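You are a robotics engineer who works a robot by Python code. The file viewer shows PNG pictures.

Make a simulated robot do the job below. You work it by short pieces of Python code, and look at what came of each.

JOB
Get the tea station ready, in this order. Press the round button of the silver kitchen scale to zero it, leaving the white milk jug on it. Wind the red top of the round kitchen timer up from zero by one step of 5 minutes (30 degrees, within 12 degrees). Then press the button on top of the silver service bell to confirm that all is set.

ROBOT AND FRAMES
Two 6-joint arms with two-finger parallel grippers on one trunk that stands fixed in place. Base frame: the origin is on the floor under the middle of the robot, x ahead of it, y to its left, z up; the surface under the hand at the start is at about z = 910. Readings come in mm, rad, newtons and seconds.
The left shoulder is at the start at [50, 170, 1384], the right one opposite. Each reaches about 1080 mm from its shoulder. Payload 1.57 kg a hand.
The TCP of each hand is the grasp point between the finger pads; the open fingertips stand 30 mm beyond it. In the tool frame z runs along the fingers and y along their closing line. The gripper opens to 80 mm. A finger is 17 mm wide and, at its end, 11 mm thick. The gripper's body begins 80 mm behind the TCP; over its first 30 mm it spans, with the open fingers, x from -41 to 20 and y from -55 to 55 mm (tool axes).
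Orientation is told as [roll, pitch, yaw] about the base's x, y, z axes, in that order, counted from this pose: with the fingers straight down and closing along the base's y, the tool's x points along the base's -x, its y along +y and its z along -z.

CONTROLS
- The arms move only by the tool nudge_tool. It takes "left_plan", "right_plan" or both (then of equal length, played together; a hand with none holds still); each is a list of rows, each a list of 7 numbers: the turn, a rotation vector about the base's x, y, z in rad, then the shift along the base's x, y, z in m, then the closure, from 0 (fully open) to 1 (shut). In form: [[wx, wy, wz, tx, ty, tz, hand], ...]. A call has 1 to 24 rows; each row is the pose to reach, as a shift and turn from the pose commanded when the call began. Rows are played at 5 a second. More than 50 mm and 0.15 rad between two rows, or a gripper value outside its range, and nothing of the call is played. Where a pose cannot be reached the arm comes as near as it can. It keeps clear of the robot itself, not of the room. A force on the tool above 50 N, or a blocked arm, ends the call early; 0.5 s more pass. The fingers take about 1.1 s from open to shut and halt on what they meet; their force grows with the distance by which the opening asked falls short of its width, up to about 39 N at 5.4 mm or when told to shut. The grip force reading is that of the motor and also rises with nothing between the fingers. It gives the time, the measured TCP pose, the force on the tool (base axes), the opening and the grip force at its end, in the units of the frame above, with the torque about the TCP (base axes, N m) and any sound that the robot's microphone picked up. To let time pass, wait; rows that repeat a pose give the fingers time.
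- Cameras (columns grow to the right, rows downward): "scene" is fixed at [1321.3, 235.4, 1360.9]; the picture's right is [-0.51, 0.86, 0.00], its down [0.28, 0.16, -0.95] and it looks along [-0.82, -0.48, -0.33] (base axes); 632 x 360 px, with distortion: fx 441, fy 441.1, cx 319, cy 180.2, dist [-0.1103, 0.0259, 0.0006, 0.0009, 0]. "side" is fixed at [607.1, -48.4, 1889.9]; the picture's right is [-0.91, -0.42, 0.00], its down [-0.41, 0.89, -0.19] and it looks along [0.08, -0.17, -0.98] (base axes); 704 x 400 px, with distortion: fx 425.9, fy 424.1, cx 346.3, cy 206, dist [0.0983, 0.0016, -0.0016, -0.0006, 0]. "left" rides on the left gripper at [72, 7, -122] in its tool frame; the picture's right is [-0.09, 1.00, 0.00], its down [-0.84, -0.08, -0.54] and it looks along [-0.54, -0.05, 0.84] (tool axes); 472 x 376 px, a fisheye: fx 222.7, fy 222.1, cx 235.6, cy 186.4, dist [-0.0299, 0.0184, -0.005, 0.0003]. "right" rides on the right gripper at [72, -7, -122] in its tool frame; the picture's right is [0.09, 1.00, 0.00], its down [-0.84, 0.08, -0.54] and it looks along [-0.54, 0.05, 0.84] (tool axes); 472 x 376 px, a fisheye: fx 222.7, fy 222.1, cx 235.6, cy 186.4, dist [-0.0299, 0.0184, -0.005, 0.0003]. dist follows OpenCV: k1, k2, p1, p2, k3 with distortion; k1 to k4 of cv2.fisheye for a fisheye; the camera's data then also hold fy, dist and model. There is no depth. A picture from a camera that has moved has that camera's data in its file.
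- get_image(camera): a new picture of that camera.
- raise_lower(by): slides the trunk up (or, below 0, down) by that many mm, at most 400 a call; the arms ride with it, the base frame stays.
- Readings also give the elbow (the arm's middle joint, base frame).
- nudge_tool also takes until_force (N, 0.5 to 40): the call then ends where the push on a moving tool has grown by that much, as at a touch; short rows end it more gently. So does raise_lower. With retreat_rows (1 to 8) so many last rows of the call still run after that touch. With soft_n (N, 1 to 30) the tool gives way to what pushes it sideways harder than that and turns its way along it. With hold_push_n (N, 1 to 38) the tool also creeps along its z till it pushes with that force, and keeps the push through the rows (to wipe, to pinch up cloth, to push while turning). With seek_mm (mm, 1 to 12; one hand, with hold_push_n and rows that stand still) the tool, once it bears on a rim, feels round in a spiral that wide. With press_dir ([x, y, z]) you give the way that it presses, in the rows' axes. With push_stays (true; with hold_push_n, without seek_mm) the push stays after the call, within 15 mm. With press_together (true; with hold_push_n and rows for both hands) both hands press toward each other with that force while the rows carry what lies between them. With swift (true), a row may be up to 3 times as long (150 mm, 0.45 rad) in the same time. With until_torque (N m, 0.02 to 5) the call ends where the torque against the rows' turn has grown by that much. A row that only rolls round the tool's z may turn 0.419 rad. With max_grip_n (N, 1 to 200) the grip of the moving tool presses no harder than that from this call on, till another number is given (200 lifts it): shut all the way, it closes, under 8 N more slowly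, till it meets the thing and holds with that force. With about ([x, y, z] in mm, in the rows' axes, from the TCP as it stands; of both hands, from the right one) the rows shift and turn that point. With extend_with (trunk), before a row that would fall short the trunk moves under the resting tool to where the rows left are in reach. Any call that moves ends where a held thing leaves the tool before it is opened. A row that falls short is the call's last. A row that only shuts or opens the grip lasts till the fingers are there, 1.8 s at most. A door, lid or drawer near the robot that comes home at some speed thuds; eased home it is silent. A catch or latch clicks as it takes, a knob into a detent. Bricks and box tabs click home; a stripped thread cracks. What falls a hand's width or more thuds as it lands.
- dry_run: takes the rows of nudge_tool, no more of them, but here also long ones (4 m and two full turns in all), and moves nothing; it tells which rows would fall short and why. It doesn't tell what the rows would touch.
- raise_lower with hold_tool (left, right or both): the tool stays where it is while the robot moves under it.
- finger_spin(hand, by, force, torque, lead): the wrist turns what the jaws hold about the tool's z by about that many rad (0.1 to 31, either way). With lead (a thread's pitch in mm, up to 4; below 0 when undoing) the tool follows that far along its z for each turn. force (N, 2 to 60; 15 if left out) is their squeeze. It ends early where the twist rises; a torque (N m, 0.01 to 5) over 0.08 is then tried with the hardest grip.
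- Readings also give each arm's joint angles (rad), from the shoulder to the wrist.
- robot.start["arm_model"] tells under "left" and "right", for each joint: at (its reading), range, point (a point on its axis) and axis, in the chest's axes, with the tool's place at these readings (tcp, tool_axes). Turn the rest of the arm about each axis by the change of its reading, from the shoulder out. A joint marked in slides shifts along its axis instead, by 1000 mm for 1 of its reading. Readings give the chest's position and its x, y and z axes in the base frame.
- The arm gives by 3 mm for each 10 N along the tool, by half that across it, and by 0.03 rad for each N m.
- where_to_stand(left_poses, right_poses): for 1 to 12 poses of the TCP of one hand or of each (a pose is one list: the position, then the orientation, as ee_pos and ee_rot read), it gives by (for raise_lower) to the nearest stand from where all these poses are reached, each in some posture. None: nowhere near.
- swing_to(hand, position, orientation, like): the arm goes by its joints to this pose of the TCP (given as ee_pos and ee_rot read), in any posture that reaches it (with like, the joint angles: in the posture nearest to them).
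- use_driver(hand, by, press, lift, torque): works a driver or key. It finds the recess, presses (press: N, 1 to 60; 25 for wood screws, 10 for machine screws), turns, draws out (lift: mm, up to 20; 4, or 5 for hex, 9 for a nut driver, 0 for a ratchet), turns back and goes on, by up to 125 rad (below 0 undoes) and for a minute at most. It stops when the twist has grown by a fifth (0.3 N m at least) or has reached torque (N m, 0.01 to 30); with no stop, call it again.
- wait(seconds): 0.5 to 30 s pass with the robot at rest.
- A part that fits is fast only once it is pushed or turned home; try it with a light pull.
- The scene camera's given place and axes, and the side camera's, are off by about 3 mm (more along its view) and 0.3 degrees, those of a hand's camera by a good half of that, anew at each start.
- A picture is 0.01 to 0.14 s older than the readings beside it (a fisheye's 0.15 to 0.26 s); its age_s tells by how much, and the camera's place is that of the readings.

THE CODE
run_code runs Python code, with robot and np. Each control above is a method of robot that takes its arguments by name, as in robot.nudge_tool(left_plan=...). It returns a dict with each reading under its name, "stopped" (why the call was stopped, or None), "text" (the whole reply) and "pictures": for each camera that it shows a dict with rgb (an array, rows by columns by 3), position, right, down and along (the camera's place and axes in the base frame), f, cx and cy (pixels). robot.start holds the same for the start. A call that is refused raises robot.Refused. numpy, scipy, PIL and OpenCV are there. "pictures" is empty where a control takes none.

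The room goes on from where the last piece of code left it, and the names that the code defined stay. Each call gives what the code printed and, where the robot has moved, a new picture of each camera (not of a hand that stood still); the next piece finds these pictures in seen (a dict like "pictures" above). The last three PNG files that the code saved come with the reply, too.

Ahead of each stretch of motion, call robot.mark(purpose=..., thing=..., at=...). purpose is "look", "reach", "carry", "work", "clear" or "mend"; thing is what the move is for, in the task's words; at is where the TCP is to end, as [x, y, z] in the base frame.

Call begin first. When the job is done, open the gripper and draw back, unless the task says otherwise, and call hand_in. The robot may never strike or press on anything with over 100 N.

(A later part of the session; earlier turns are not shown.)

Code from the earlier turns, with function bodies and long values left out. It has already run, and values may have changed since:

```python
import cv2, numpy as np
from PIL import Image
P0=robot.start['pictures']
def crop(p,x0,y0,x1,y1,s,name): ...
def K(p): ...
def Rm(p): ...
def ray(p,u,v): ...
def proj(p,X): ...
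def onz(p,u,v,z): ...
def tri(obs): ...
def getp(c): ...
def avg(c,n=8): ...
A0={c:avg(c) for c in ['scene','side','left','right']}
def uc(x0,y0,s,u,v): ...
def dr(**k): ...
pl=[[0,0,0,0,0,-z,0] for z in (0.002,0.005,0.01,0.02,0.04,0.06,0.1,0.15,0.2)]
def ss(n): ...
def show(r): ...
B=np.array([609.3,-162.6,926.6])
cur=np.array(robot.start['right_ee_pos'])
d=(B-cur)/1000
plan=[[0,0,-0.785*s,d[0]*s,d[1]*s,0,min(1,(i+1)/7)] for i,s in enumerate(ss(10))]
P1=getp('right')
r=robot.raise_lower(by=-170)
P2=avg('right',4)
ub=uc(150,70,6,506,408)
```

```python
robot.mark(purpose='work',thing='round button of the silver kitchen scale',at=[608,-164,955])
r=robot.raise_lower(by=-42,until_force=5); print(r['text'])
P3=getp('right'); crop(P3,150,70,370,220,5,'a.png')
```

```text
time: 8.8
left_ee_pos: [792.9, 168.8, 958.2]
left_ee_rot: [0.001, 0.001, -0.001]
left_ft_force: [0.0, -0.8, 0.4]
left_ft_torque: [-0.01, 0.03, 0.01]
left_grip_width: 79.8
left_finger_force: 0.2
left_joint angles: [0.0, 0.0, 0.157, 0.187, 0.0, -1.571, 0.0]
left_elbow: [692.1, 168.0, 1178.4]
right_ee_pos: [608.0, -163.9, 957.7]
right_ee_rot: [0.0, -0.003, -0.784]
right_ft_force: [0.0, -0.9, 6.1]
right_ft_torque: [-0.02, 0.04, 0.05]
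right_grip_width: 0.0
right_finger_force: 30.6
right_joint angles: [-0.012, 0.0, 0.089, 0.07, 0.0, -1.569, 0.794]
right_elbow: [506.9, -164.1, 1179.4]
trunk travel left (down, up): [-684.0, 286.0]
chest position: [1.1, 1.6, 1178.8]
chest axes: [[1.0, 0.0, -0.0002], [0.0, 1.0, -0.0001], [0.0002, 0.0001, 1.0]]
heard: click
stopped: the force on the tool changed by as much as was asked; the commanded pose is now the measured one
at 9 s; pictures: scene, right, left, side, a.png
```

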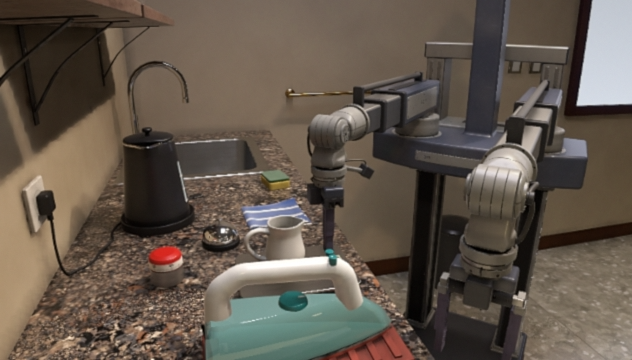

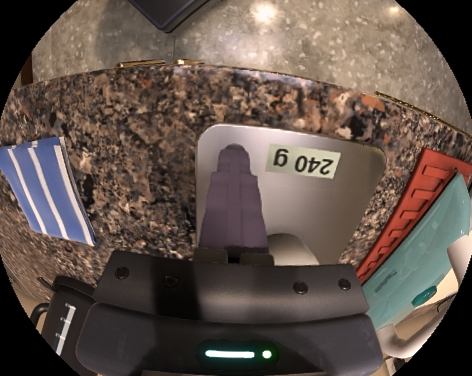

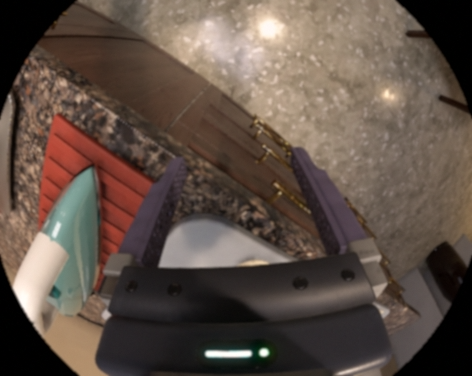

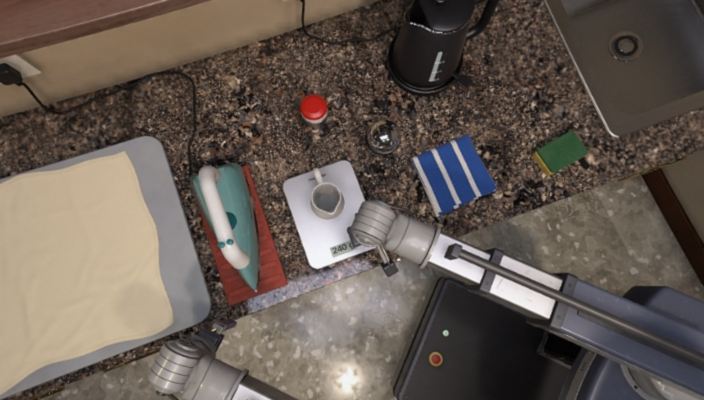

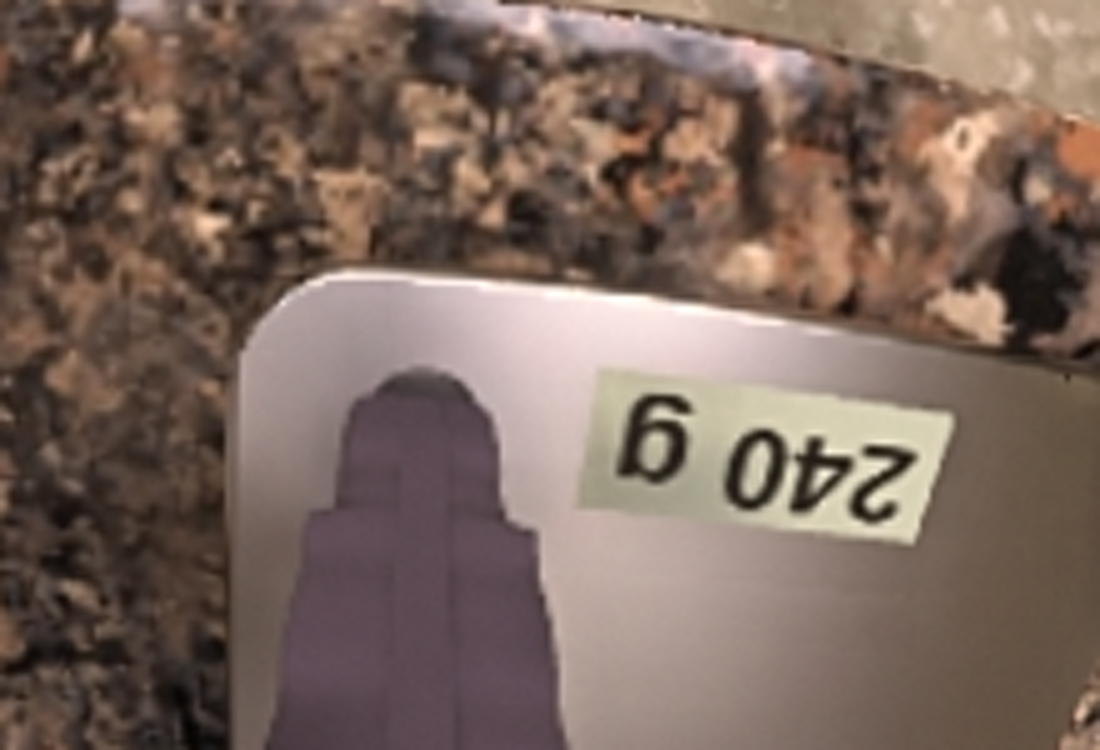

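```python
robot.mark(purpose='clear',thing='round button of the silver kitchen scale',at=[608,-164,1022])
r=robot.raise_lower(by=64); print(r['text'])
P4=getp('right'); crop(P4,150,70,370,220,5,'a.png')
print('jug rim',onz(P0['side'],*uc(270,80,6,337,698),1022),'body',onz(P0['side'],*uc(270,80,6,345,735),960),onz(P0['side'],*uc(270,80,6,447,735),960),'handle',onz(P0['side'],*uc(270,80,6,275,533),995))
```

```text
time: 10.1
left_ee_pos: [794.0, 169.8, 1020.7]
left_ee_rot: [0.001, 0.002, -0.001]
left_ft_force: [-0.8, -0.8, -0.3]
left_ft_torque: [0.02, 0.02, -0.02]
left_grip_width: 79.8
left_finger_force: 0.1
left_joint angles: [0.0, 0.0, 0.157, 0.187, 0.0, -1.571, 0.0]
left_elbow: [690.2, 168.8, 1245.0]
right_ee_pos: [608.8, -163.5, 1021.5]
right_ee_rot: [0.0, -0.003, -0.784]
right_ft_force: [0.2, -0.1, 0.4]
right_ft_torque: [0.0, -0.01, 0.0]
right_grip_width: 0.0
right_finger_force: 29.9
right_joint angles: [-0.012, 0.0, 0.089, 0.068, 0.0, -1.567, 0.794]
right_elbow: [507.7, -164.9, 1245.3]
trunk travel left (down, up): [-748.0, 222.0]
chest position: [0.7, 0.4, 1242.0]
chest axes: [[1.0, 0.0, -0.0008], [0.0, 1.0, 0.0], [0.0008, 0.0, 1.0]]
jug rim [ 723.8 -199.3 1022. ] body [ 723.4 -198.5  960. ] [ 689.  -214.4  960. ] handle [ 773.9 -250.   995. ]
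at 10 s; pictures: scene, right, left, side, a.png
```

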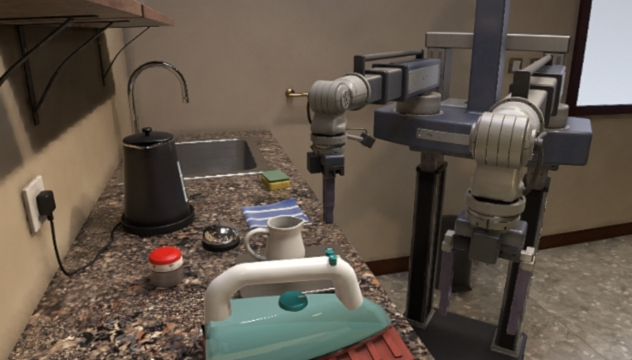

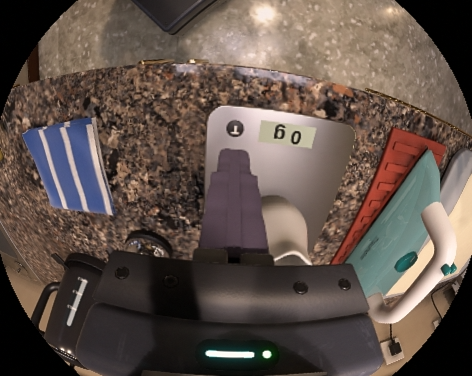

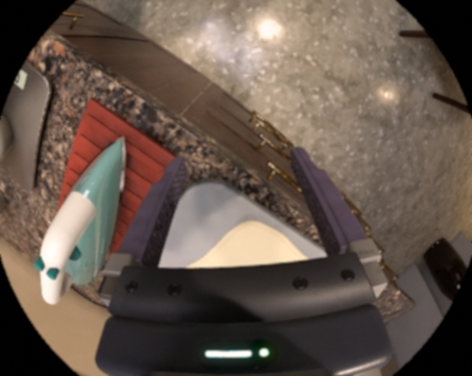

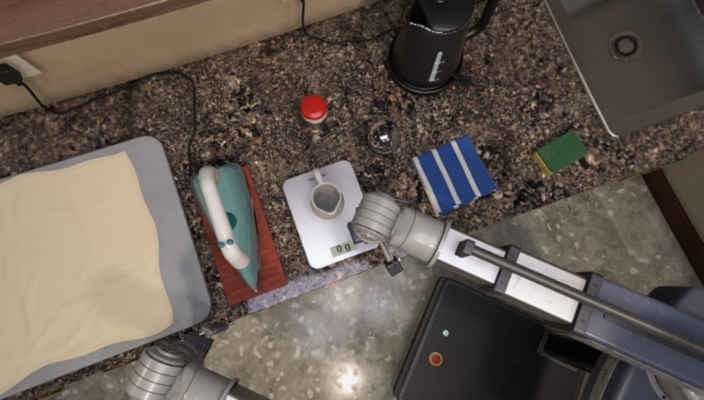

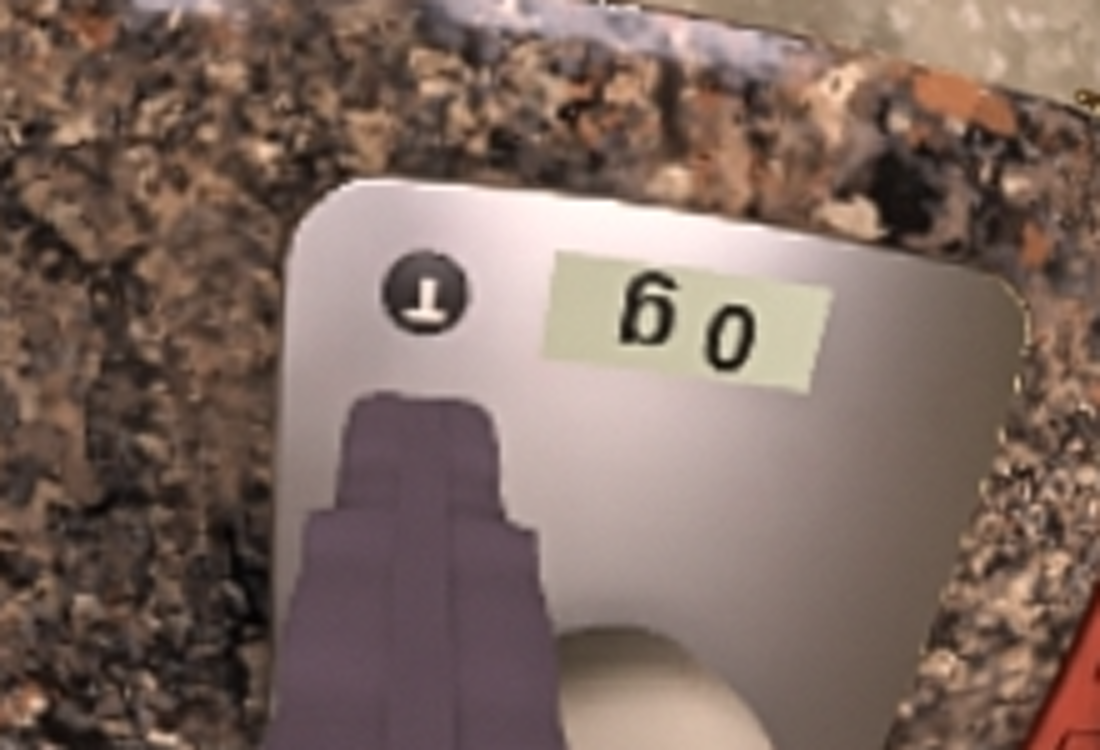

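```python
robot.mark(purpose='reach',thing='red top of the round kitchen timer',at=[844,-384,975])
p0=np.array([608.8,-163.5]);p1=np.array([675,-305.]);p2=np.array([785,-355.])
plan=[]
for i,s in enumerate(ss(10)):
    p=(1-s)**2*p0+2*s*(1-s)*p1+s*s*p2-p0
    plan.append([0,0,0,p[0]/1000,p[1]/1000,0,1 if i<5 else 0])
r=robot.nudge_tool(right_plan=plan); show(r)
P5=avg('right',8)
T=np.array([844.5,-384.6,967.6]); u,v=proj(P5,T-[0,0,20])[0]; print(u,v)
x5,y5=int(u)-55,int(v)-55
crop(P5,x5,y5,x5+110,y5+110,10,'a.png'); print(x5,y5)
```

```text
{'stopped': None, 'time': 12.6, 'left_ee_pos': [794.0, 169.7, 1020.8], 'left_ft_force': [0.1, 0.0, 0.7], 'right_ee_pos': [785.3, -355.3, 1021.2], 'right_ee_rot': [-0.004, -0.002, -0.784], 'right_ft_force': [-0.2, -0.3, -0.3], 'right_ft_torque': [-0.02, 0.0, 0.01], 'right_grip_width': 79.8, 'right_finger_force': 0.0}
248.75674062532835 193.6882976735362
193 138
at 13 s; pictures: scene, right, side, a.png
```

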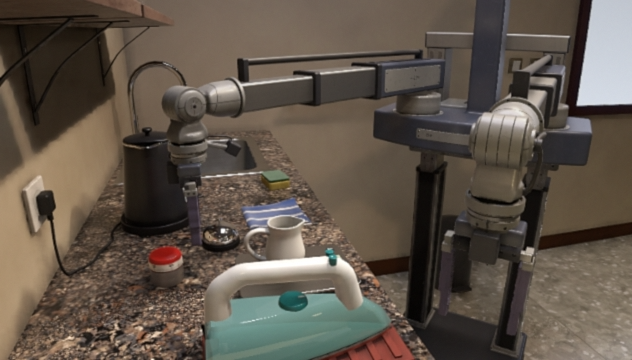

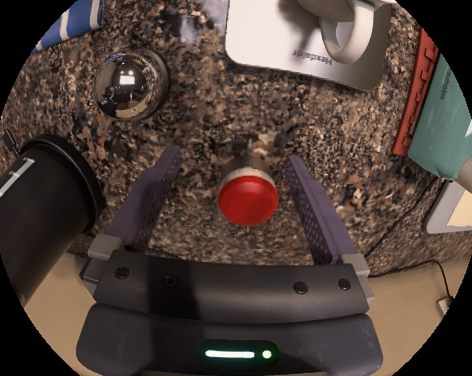

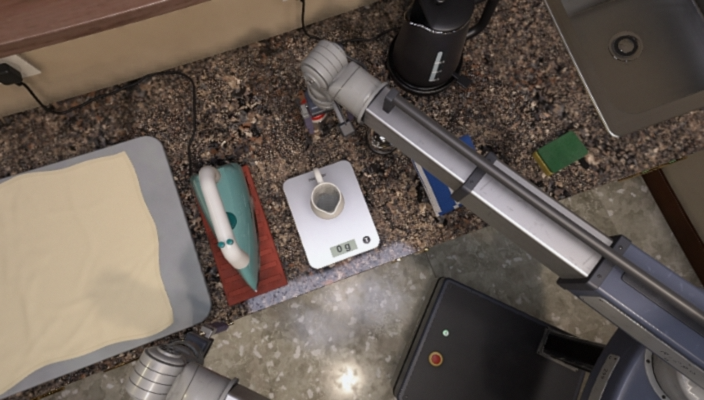

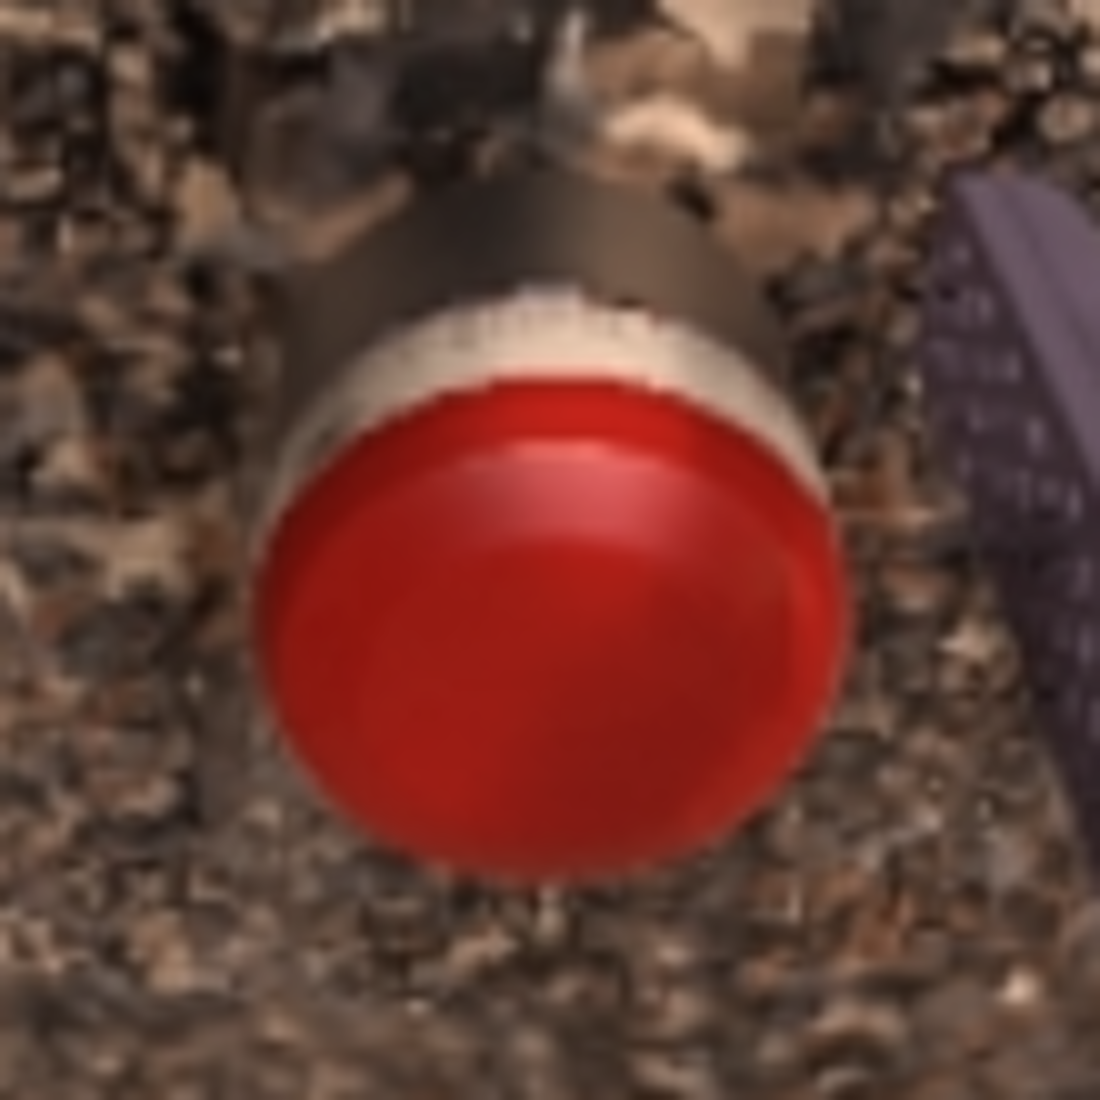

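```python
from scipy.optimize import least_squares
def redcontour(p,c,w=45,s=8):
    u,v=proj(p,c)[0]; x0,y0=max(0,int(u)-w),max(0,int(v)-w)
    im=cv2.resize(p['rgb'][y0:y0+2*w,x0:x0+2*w].astype(np.float32),None,fx=s,fy=s,interpolation=cv2.INTER_CUBIC)
    m=((im[...,0]-1.6*im[...,1])>30).astype(np.uint8)
    cs,_=cv2.findContours(m,cv2.RETR_EXTERNAL,cv2.CHAIN_APPROX_NONE)
    c=max(cs,key=cv2.contourArea)[:,0].astype(float)
    c=c[::max(1,len(c)//60)]
    return np.array([uc(x0,y0,s,*q) for q in c])
def fitc(pts):
    A=np.c_[2*pts[:,:2],np.ones(len(pts))]; s=np.linalg.lstsq(A,(pts[:,:2]**2).sum(1),rcond=None)[0]
    return s[:2],np.sqrt(s[2]+s[0]**2+s[1]**2)
for nm,p in [('side',A0['side']),('P5',P5),('scene',A0['scene']),('left',A0['left'])]:
    c=redcontour(p,T)
    for z in (958,962,966):
        pts=np.array([onz(p,*q,z) for q in c]); print(nm,z,*fitc(pts))
def unwrap(p,C,R,a0,a1,z0,z1,s=10):
    # as seen from outside, upright: azimuth grows to the right
    n=int(np.radians(a1-a0)*R*s); az=np.radians(np.linspace(a0,a1,n)); zs=np.linspace(z1,z0,int((z1-z0)*s))
    AZ,Z=np.meshgrid(az,zs)
    X=np.stack([C[0]+R*np.cos(AZ),C[1]+R*np.sin(AZ),Z],-1).reshape(-1,3)
    uv=proj(p,X).reshape(*AZ.shape,2).astype(np.float32)
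    im=cv2.remap(p['rgb'],uv[...,0],uv[...,1],cv2.INTER_LANCZOS4)
    im=np.ascontiguousarray(im)
    for a in range(int(np.ceil(a0/10))*10,int(a1),10):
        x=int((a-a0)/(a1-a0)*n); cv2.line(im,(x,0),(x,12),(255,255,255),1); cv2.putText(im,str(a),(x-12,26),0,0.4,(255,255,255),1)
    return im
Image.fromarray(unwrap(P5,[843.5,-384],29.5,60,220,905,975,14)).save('a.png')
Image.fromarray(unwrap(A0['scene'],[847,-387],29.5,-30,130,905,975,14)).save('b.png')
```

```text
side 958 [ 848.7 -390. ] 31.047191252883433
side 962 [ 847.7 -388.5] 30.91392720628948
side 966 [ 846.6 -387.1] 30.780663159717093
P5 958 [ 846.8 -387.9] 32.35798117577594
P5 962 [ 844.3 -386.2] 31.66211061287136
P5 966 [ 841.8 -384.5] 30.966240049953896
scene 958 [ 836.8 -388.8] 35.12003457499185
scene 962 [ 841.6 -382.6] 34.77136210463141
scene 966 [ 846.4 -376.4] 34.42268963430124
left 958 [ 848.6 -393.2] 34.17086921422754
left 962 [ 847.  -386.2] 33.753260057935414
left 966 [ 845.5 -379.3] 33.33565090162978
at 13 s; pictures: a.png, b.png
```

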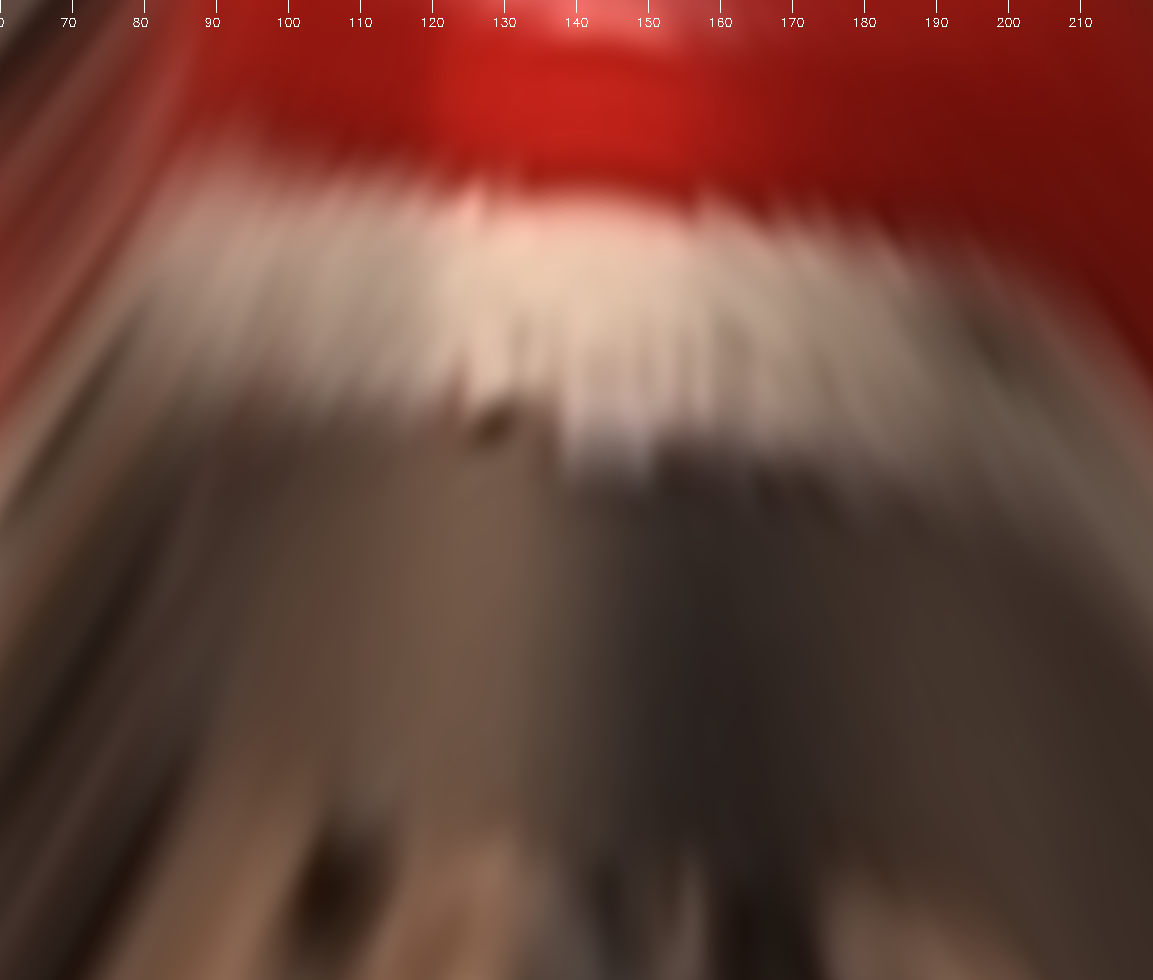

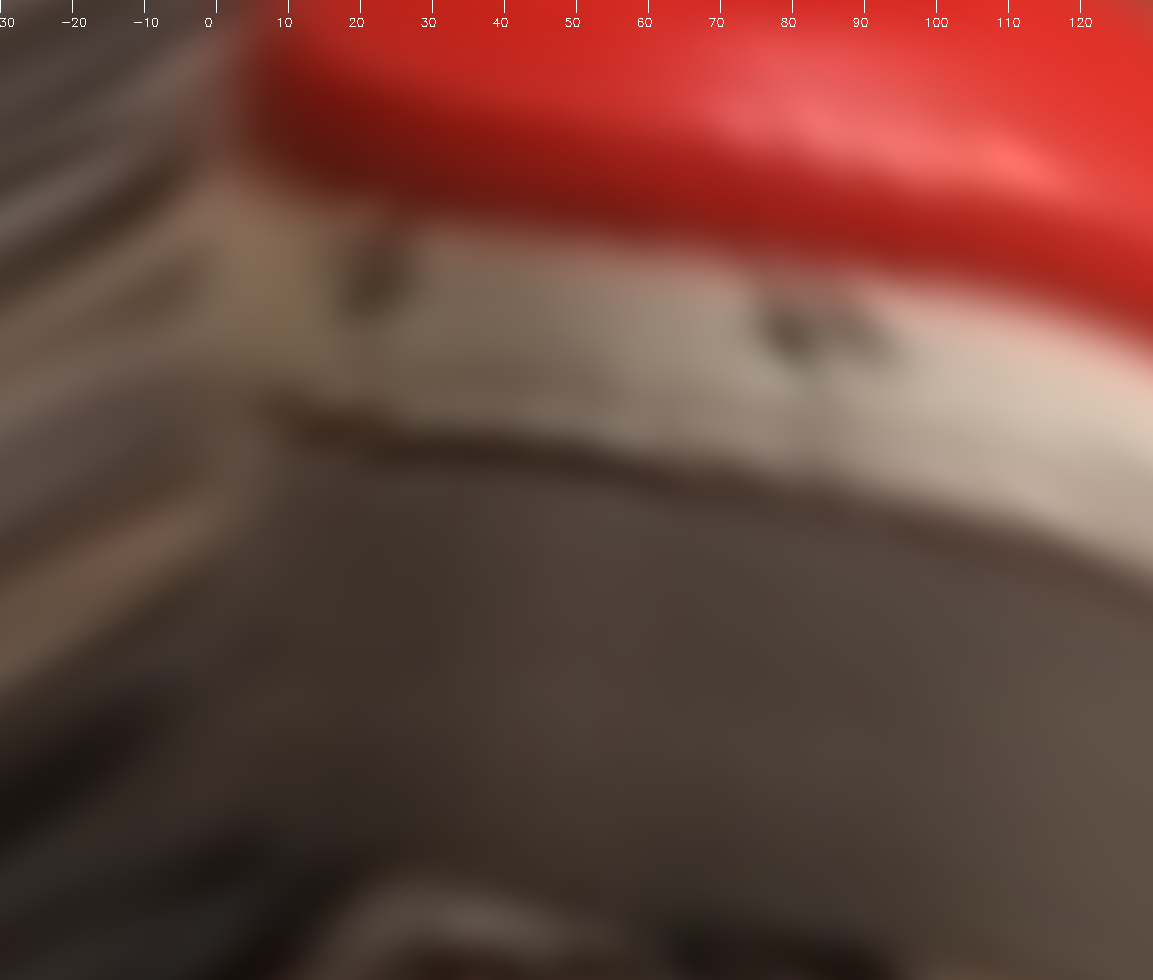

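```python
S5=avg('scene',24); P5=avg('right',24)
def enh(im,sig=60,g=3):
    f=im[...,1].astype(np.float32); b=cv2.GaussianBlur(f,(0,0),sigmaX=sig,sigmaY=0.5)
    return np.clip(128+g*128*(f/b-1),0,255).astype(np.uint8)
a=unwrap(P5,[846,-387.3],31.5,40,240,930,968,12)
b=unwrap(S5,[841,-383],31.5,-40,160,930,968,12)
Image.fromarray(np.vstack([a,np.dstack([enh(a)]*3),b,np.dstack([enh(b)]*3)])).save('a.png')
im=P5['rgb'][160:205,212:285][::-1,::-1]
Image.fromarray(cv2.resize(im,None,fx=18,fy=18,interpolation=cv2.INTER_NEAREST)).save('b.png')
im=np.clip(S5['rgb'][243:292,145:188]*1.4,0,255).astype(np.uint8)
Image.fromarray(cv2.resize(im,None,fx=22,fy=22,interpolation=cv2.INTER_NEAREST)).save('c.png')
```

```text
at 13 s; pictures: a.png, b.png, c.png
```

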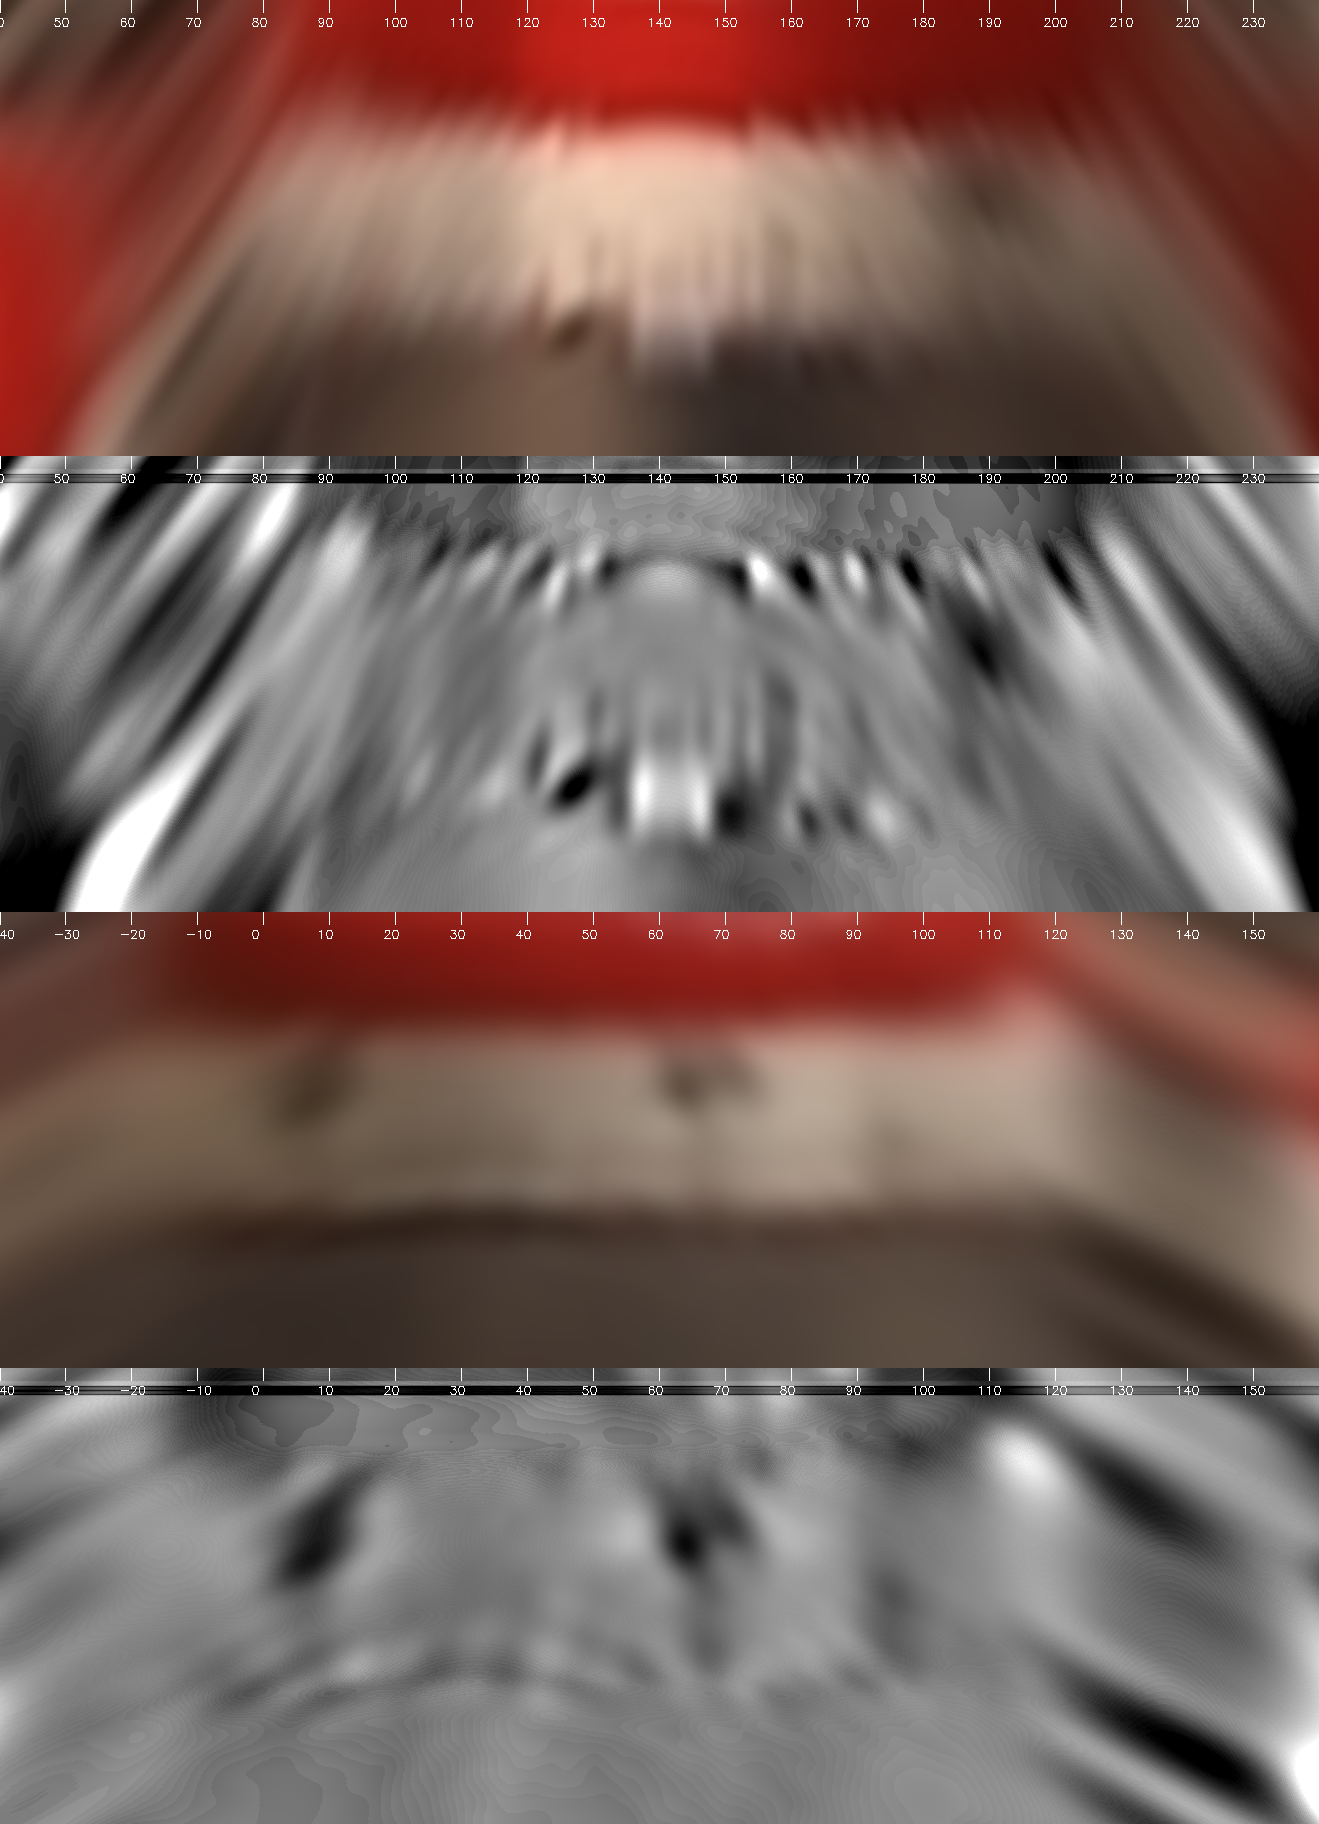

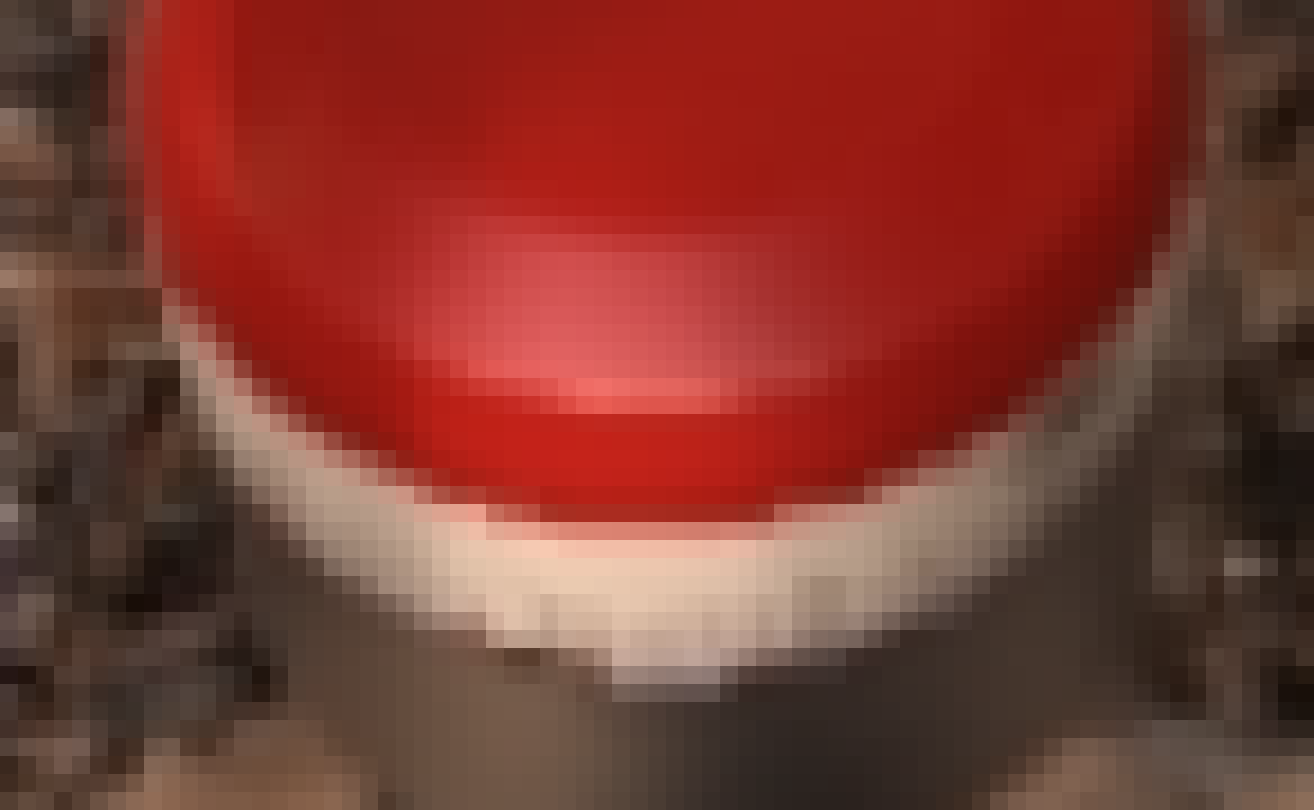

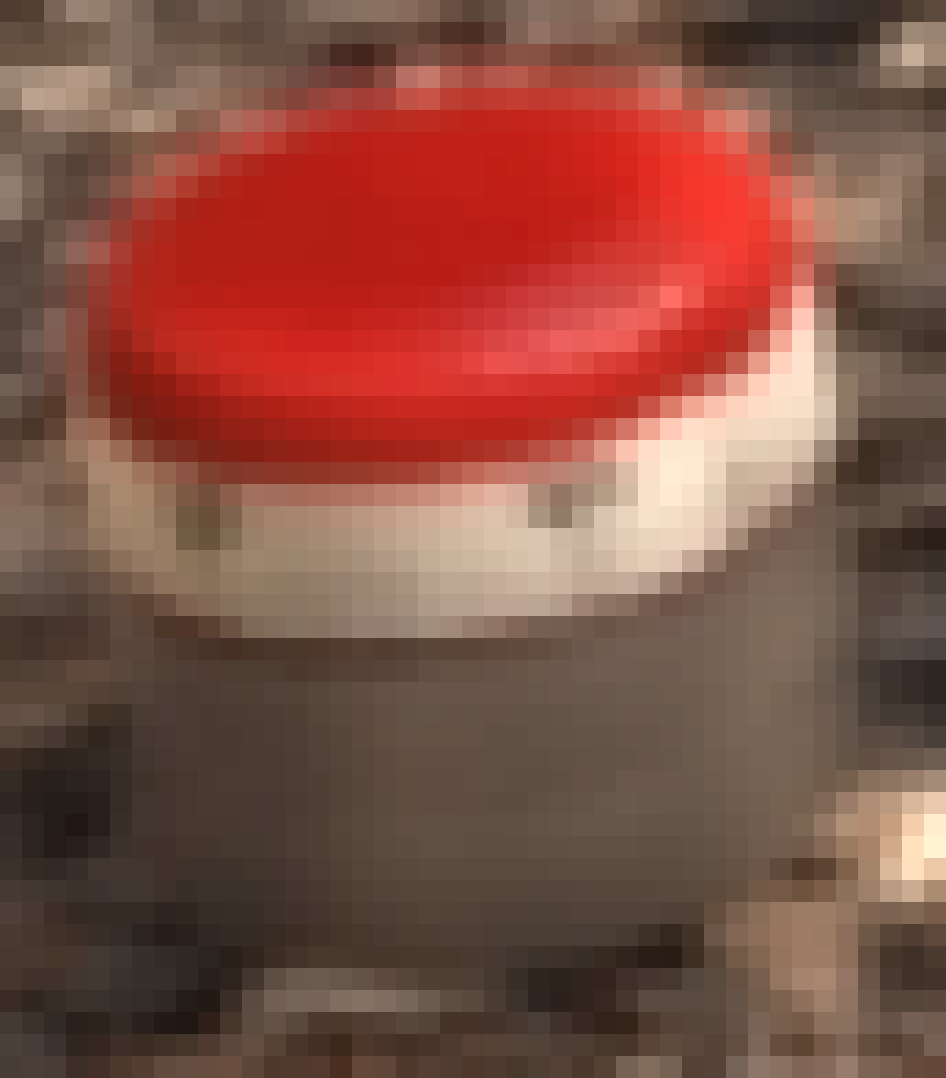

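```python
robot.mark(purpose='reach',thing='red top of the round kitchen timer',at=[845.5,-387,978])
d=(np.array([845.5,-387])-np.array([785.3,-355.3]))/1000
r=robot.nudge_tool(right_plan=[[0,0,0,d[0]*s,d[1]*s,0,0] for s in ss(4)]); show(r)
P6=avg('right',12)
c=redcontour(P6,T)
for z in (958,962,966):
    pts=np.array([onz(P6,*q,z) for q in c]); print(z,*fitc(pts))
crop(P6,160,90,310,210,8,'a.png')
```

```text
{'stopped': None, 'time': 14.5, 'left_ee_pos': [794.2, 169.6, 1020.7], 'left_ft_force': [-0.2, 0.0, -0.4], 'right_ee_pos': [845.2, -387.5, 1019.3], 'right_ee_rot': [0.004, -0.002, -0.782], 'right_ft_force': [0.6, -0.7, 0.6], 'right_ft_torque': [0.0, -0.02, -0.02], 'right_grip_width': 79.8, 'right_finger_force': 0.1}
958 [ 844.8 -384.5] 31.673126475901157
962 [ 843.6 -383.6] 30.98867209500129
966 [ 842.4 -382.6] 30.304217714098858
at 15 s; pictures: scene, right, side, a.png
```

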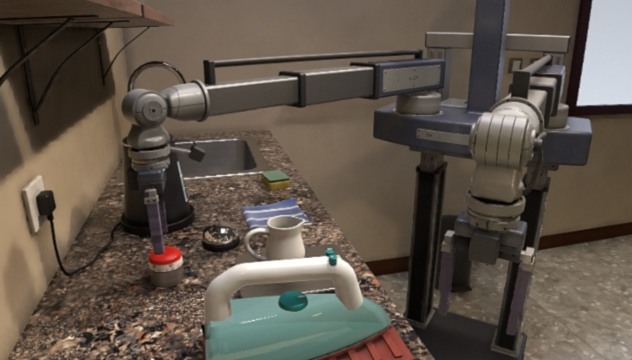

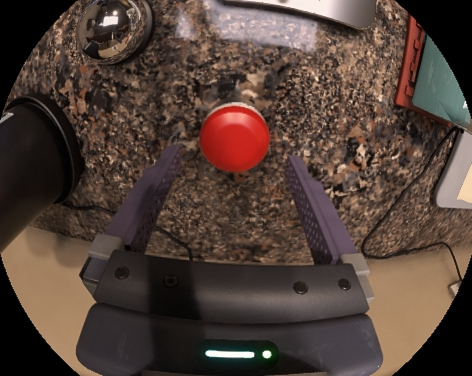

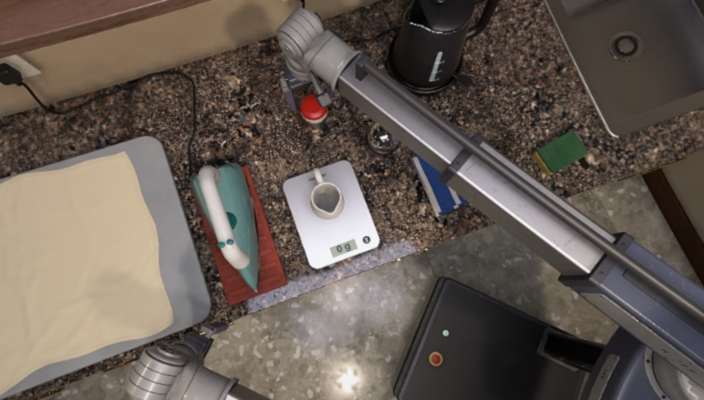

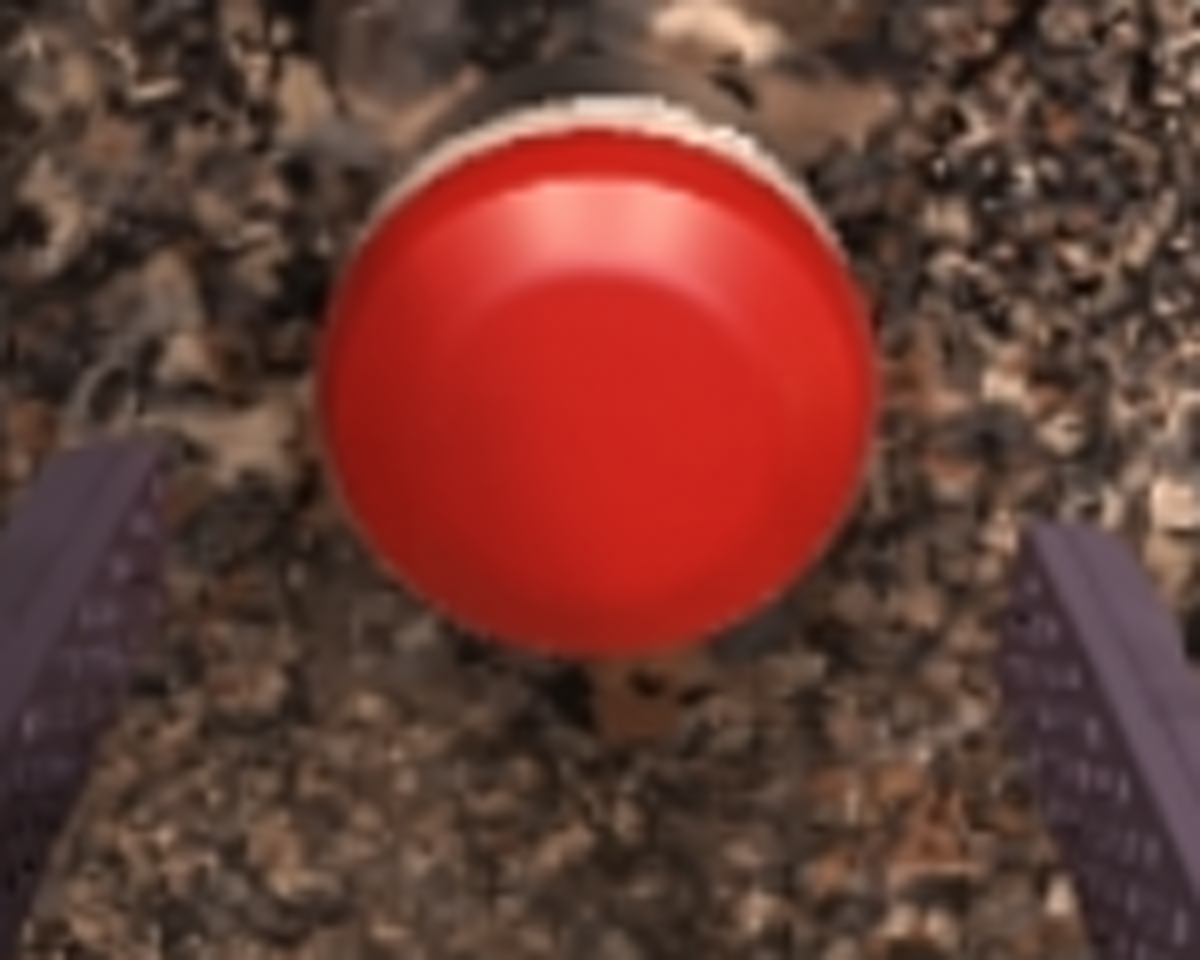

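```python
r=robot.raise_lower(by=-40); show(r)
P7=avg('right',12); S7=avg('scene',12)
c=redcontour(P7,T,w=60)
for z in (958,962,966):
    pts=np.array([onz(P7,*q,z) for q in c]); print(z,*fitc(pts))
crop(P7,160,90,310,210,8,'a.png')
crop(S7,130,215,210,300,12,'b.png')
```

```text
{'stopped': None, 'time': 15.6, 'left_ee_pos': [793.5, 169.9, 982.3], 'left_ft_force': [-0.9, -0.4, -0.3], 'right_ee_pos': [845.5, -386.5, 981.1], 'right_ee_rot': [0.004, -0.002, -0.782], 'right_ft_force': [-0.5, 0.3, -0.4], 'right_ft_torque': [0.0, 0.01, 0.02], 'right_grip_width': 79.8, 'right_finger_force': 0.0}
958 [ 844.  -388.1] 32.52725714650472
962 [ 842.5 -386.8] 31.64035170283289
966 [ 840.9 -385.4] 30.753446259161343
at 16 s; pictures: scene, right, left, side, a.png, b.png
```

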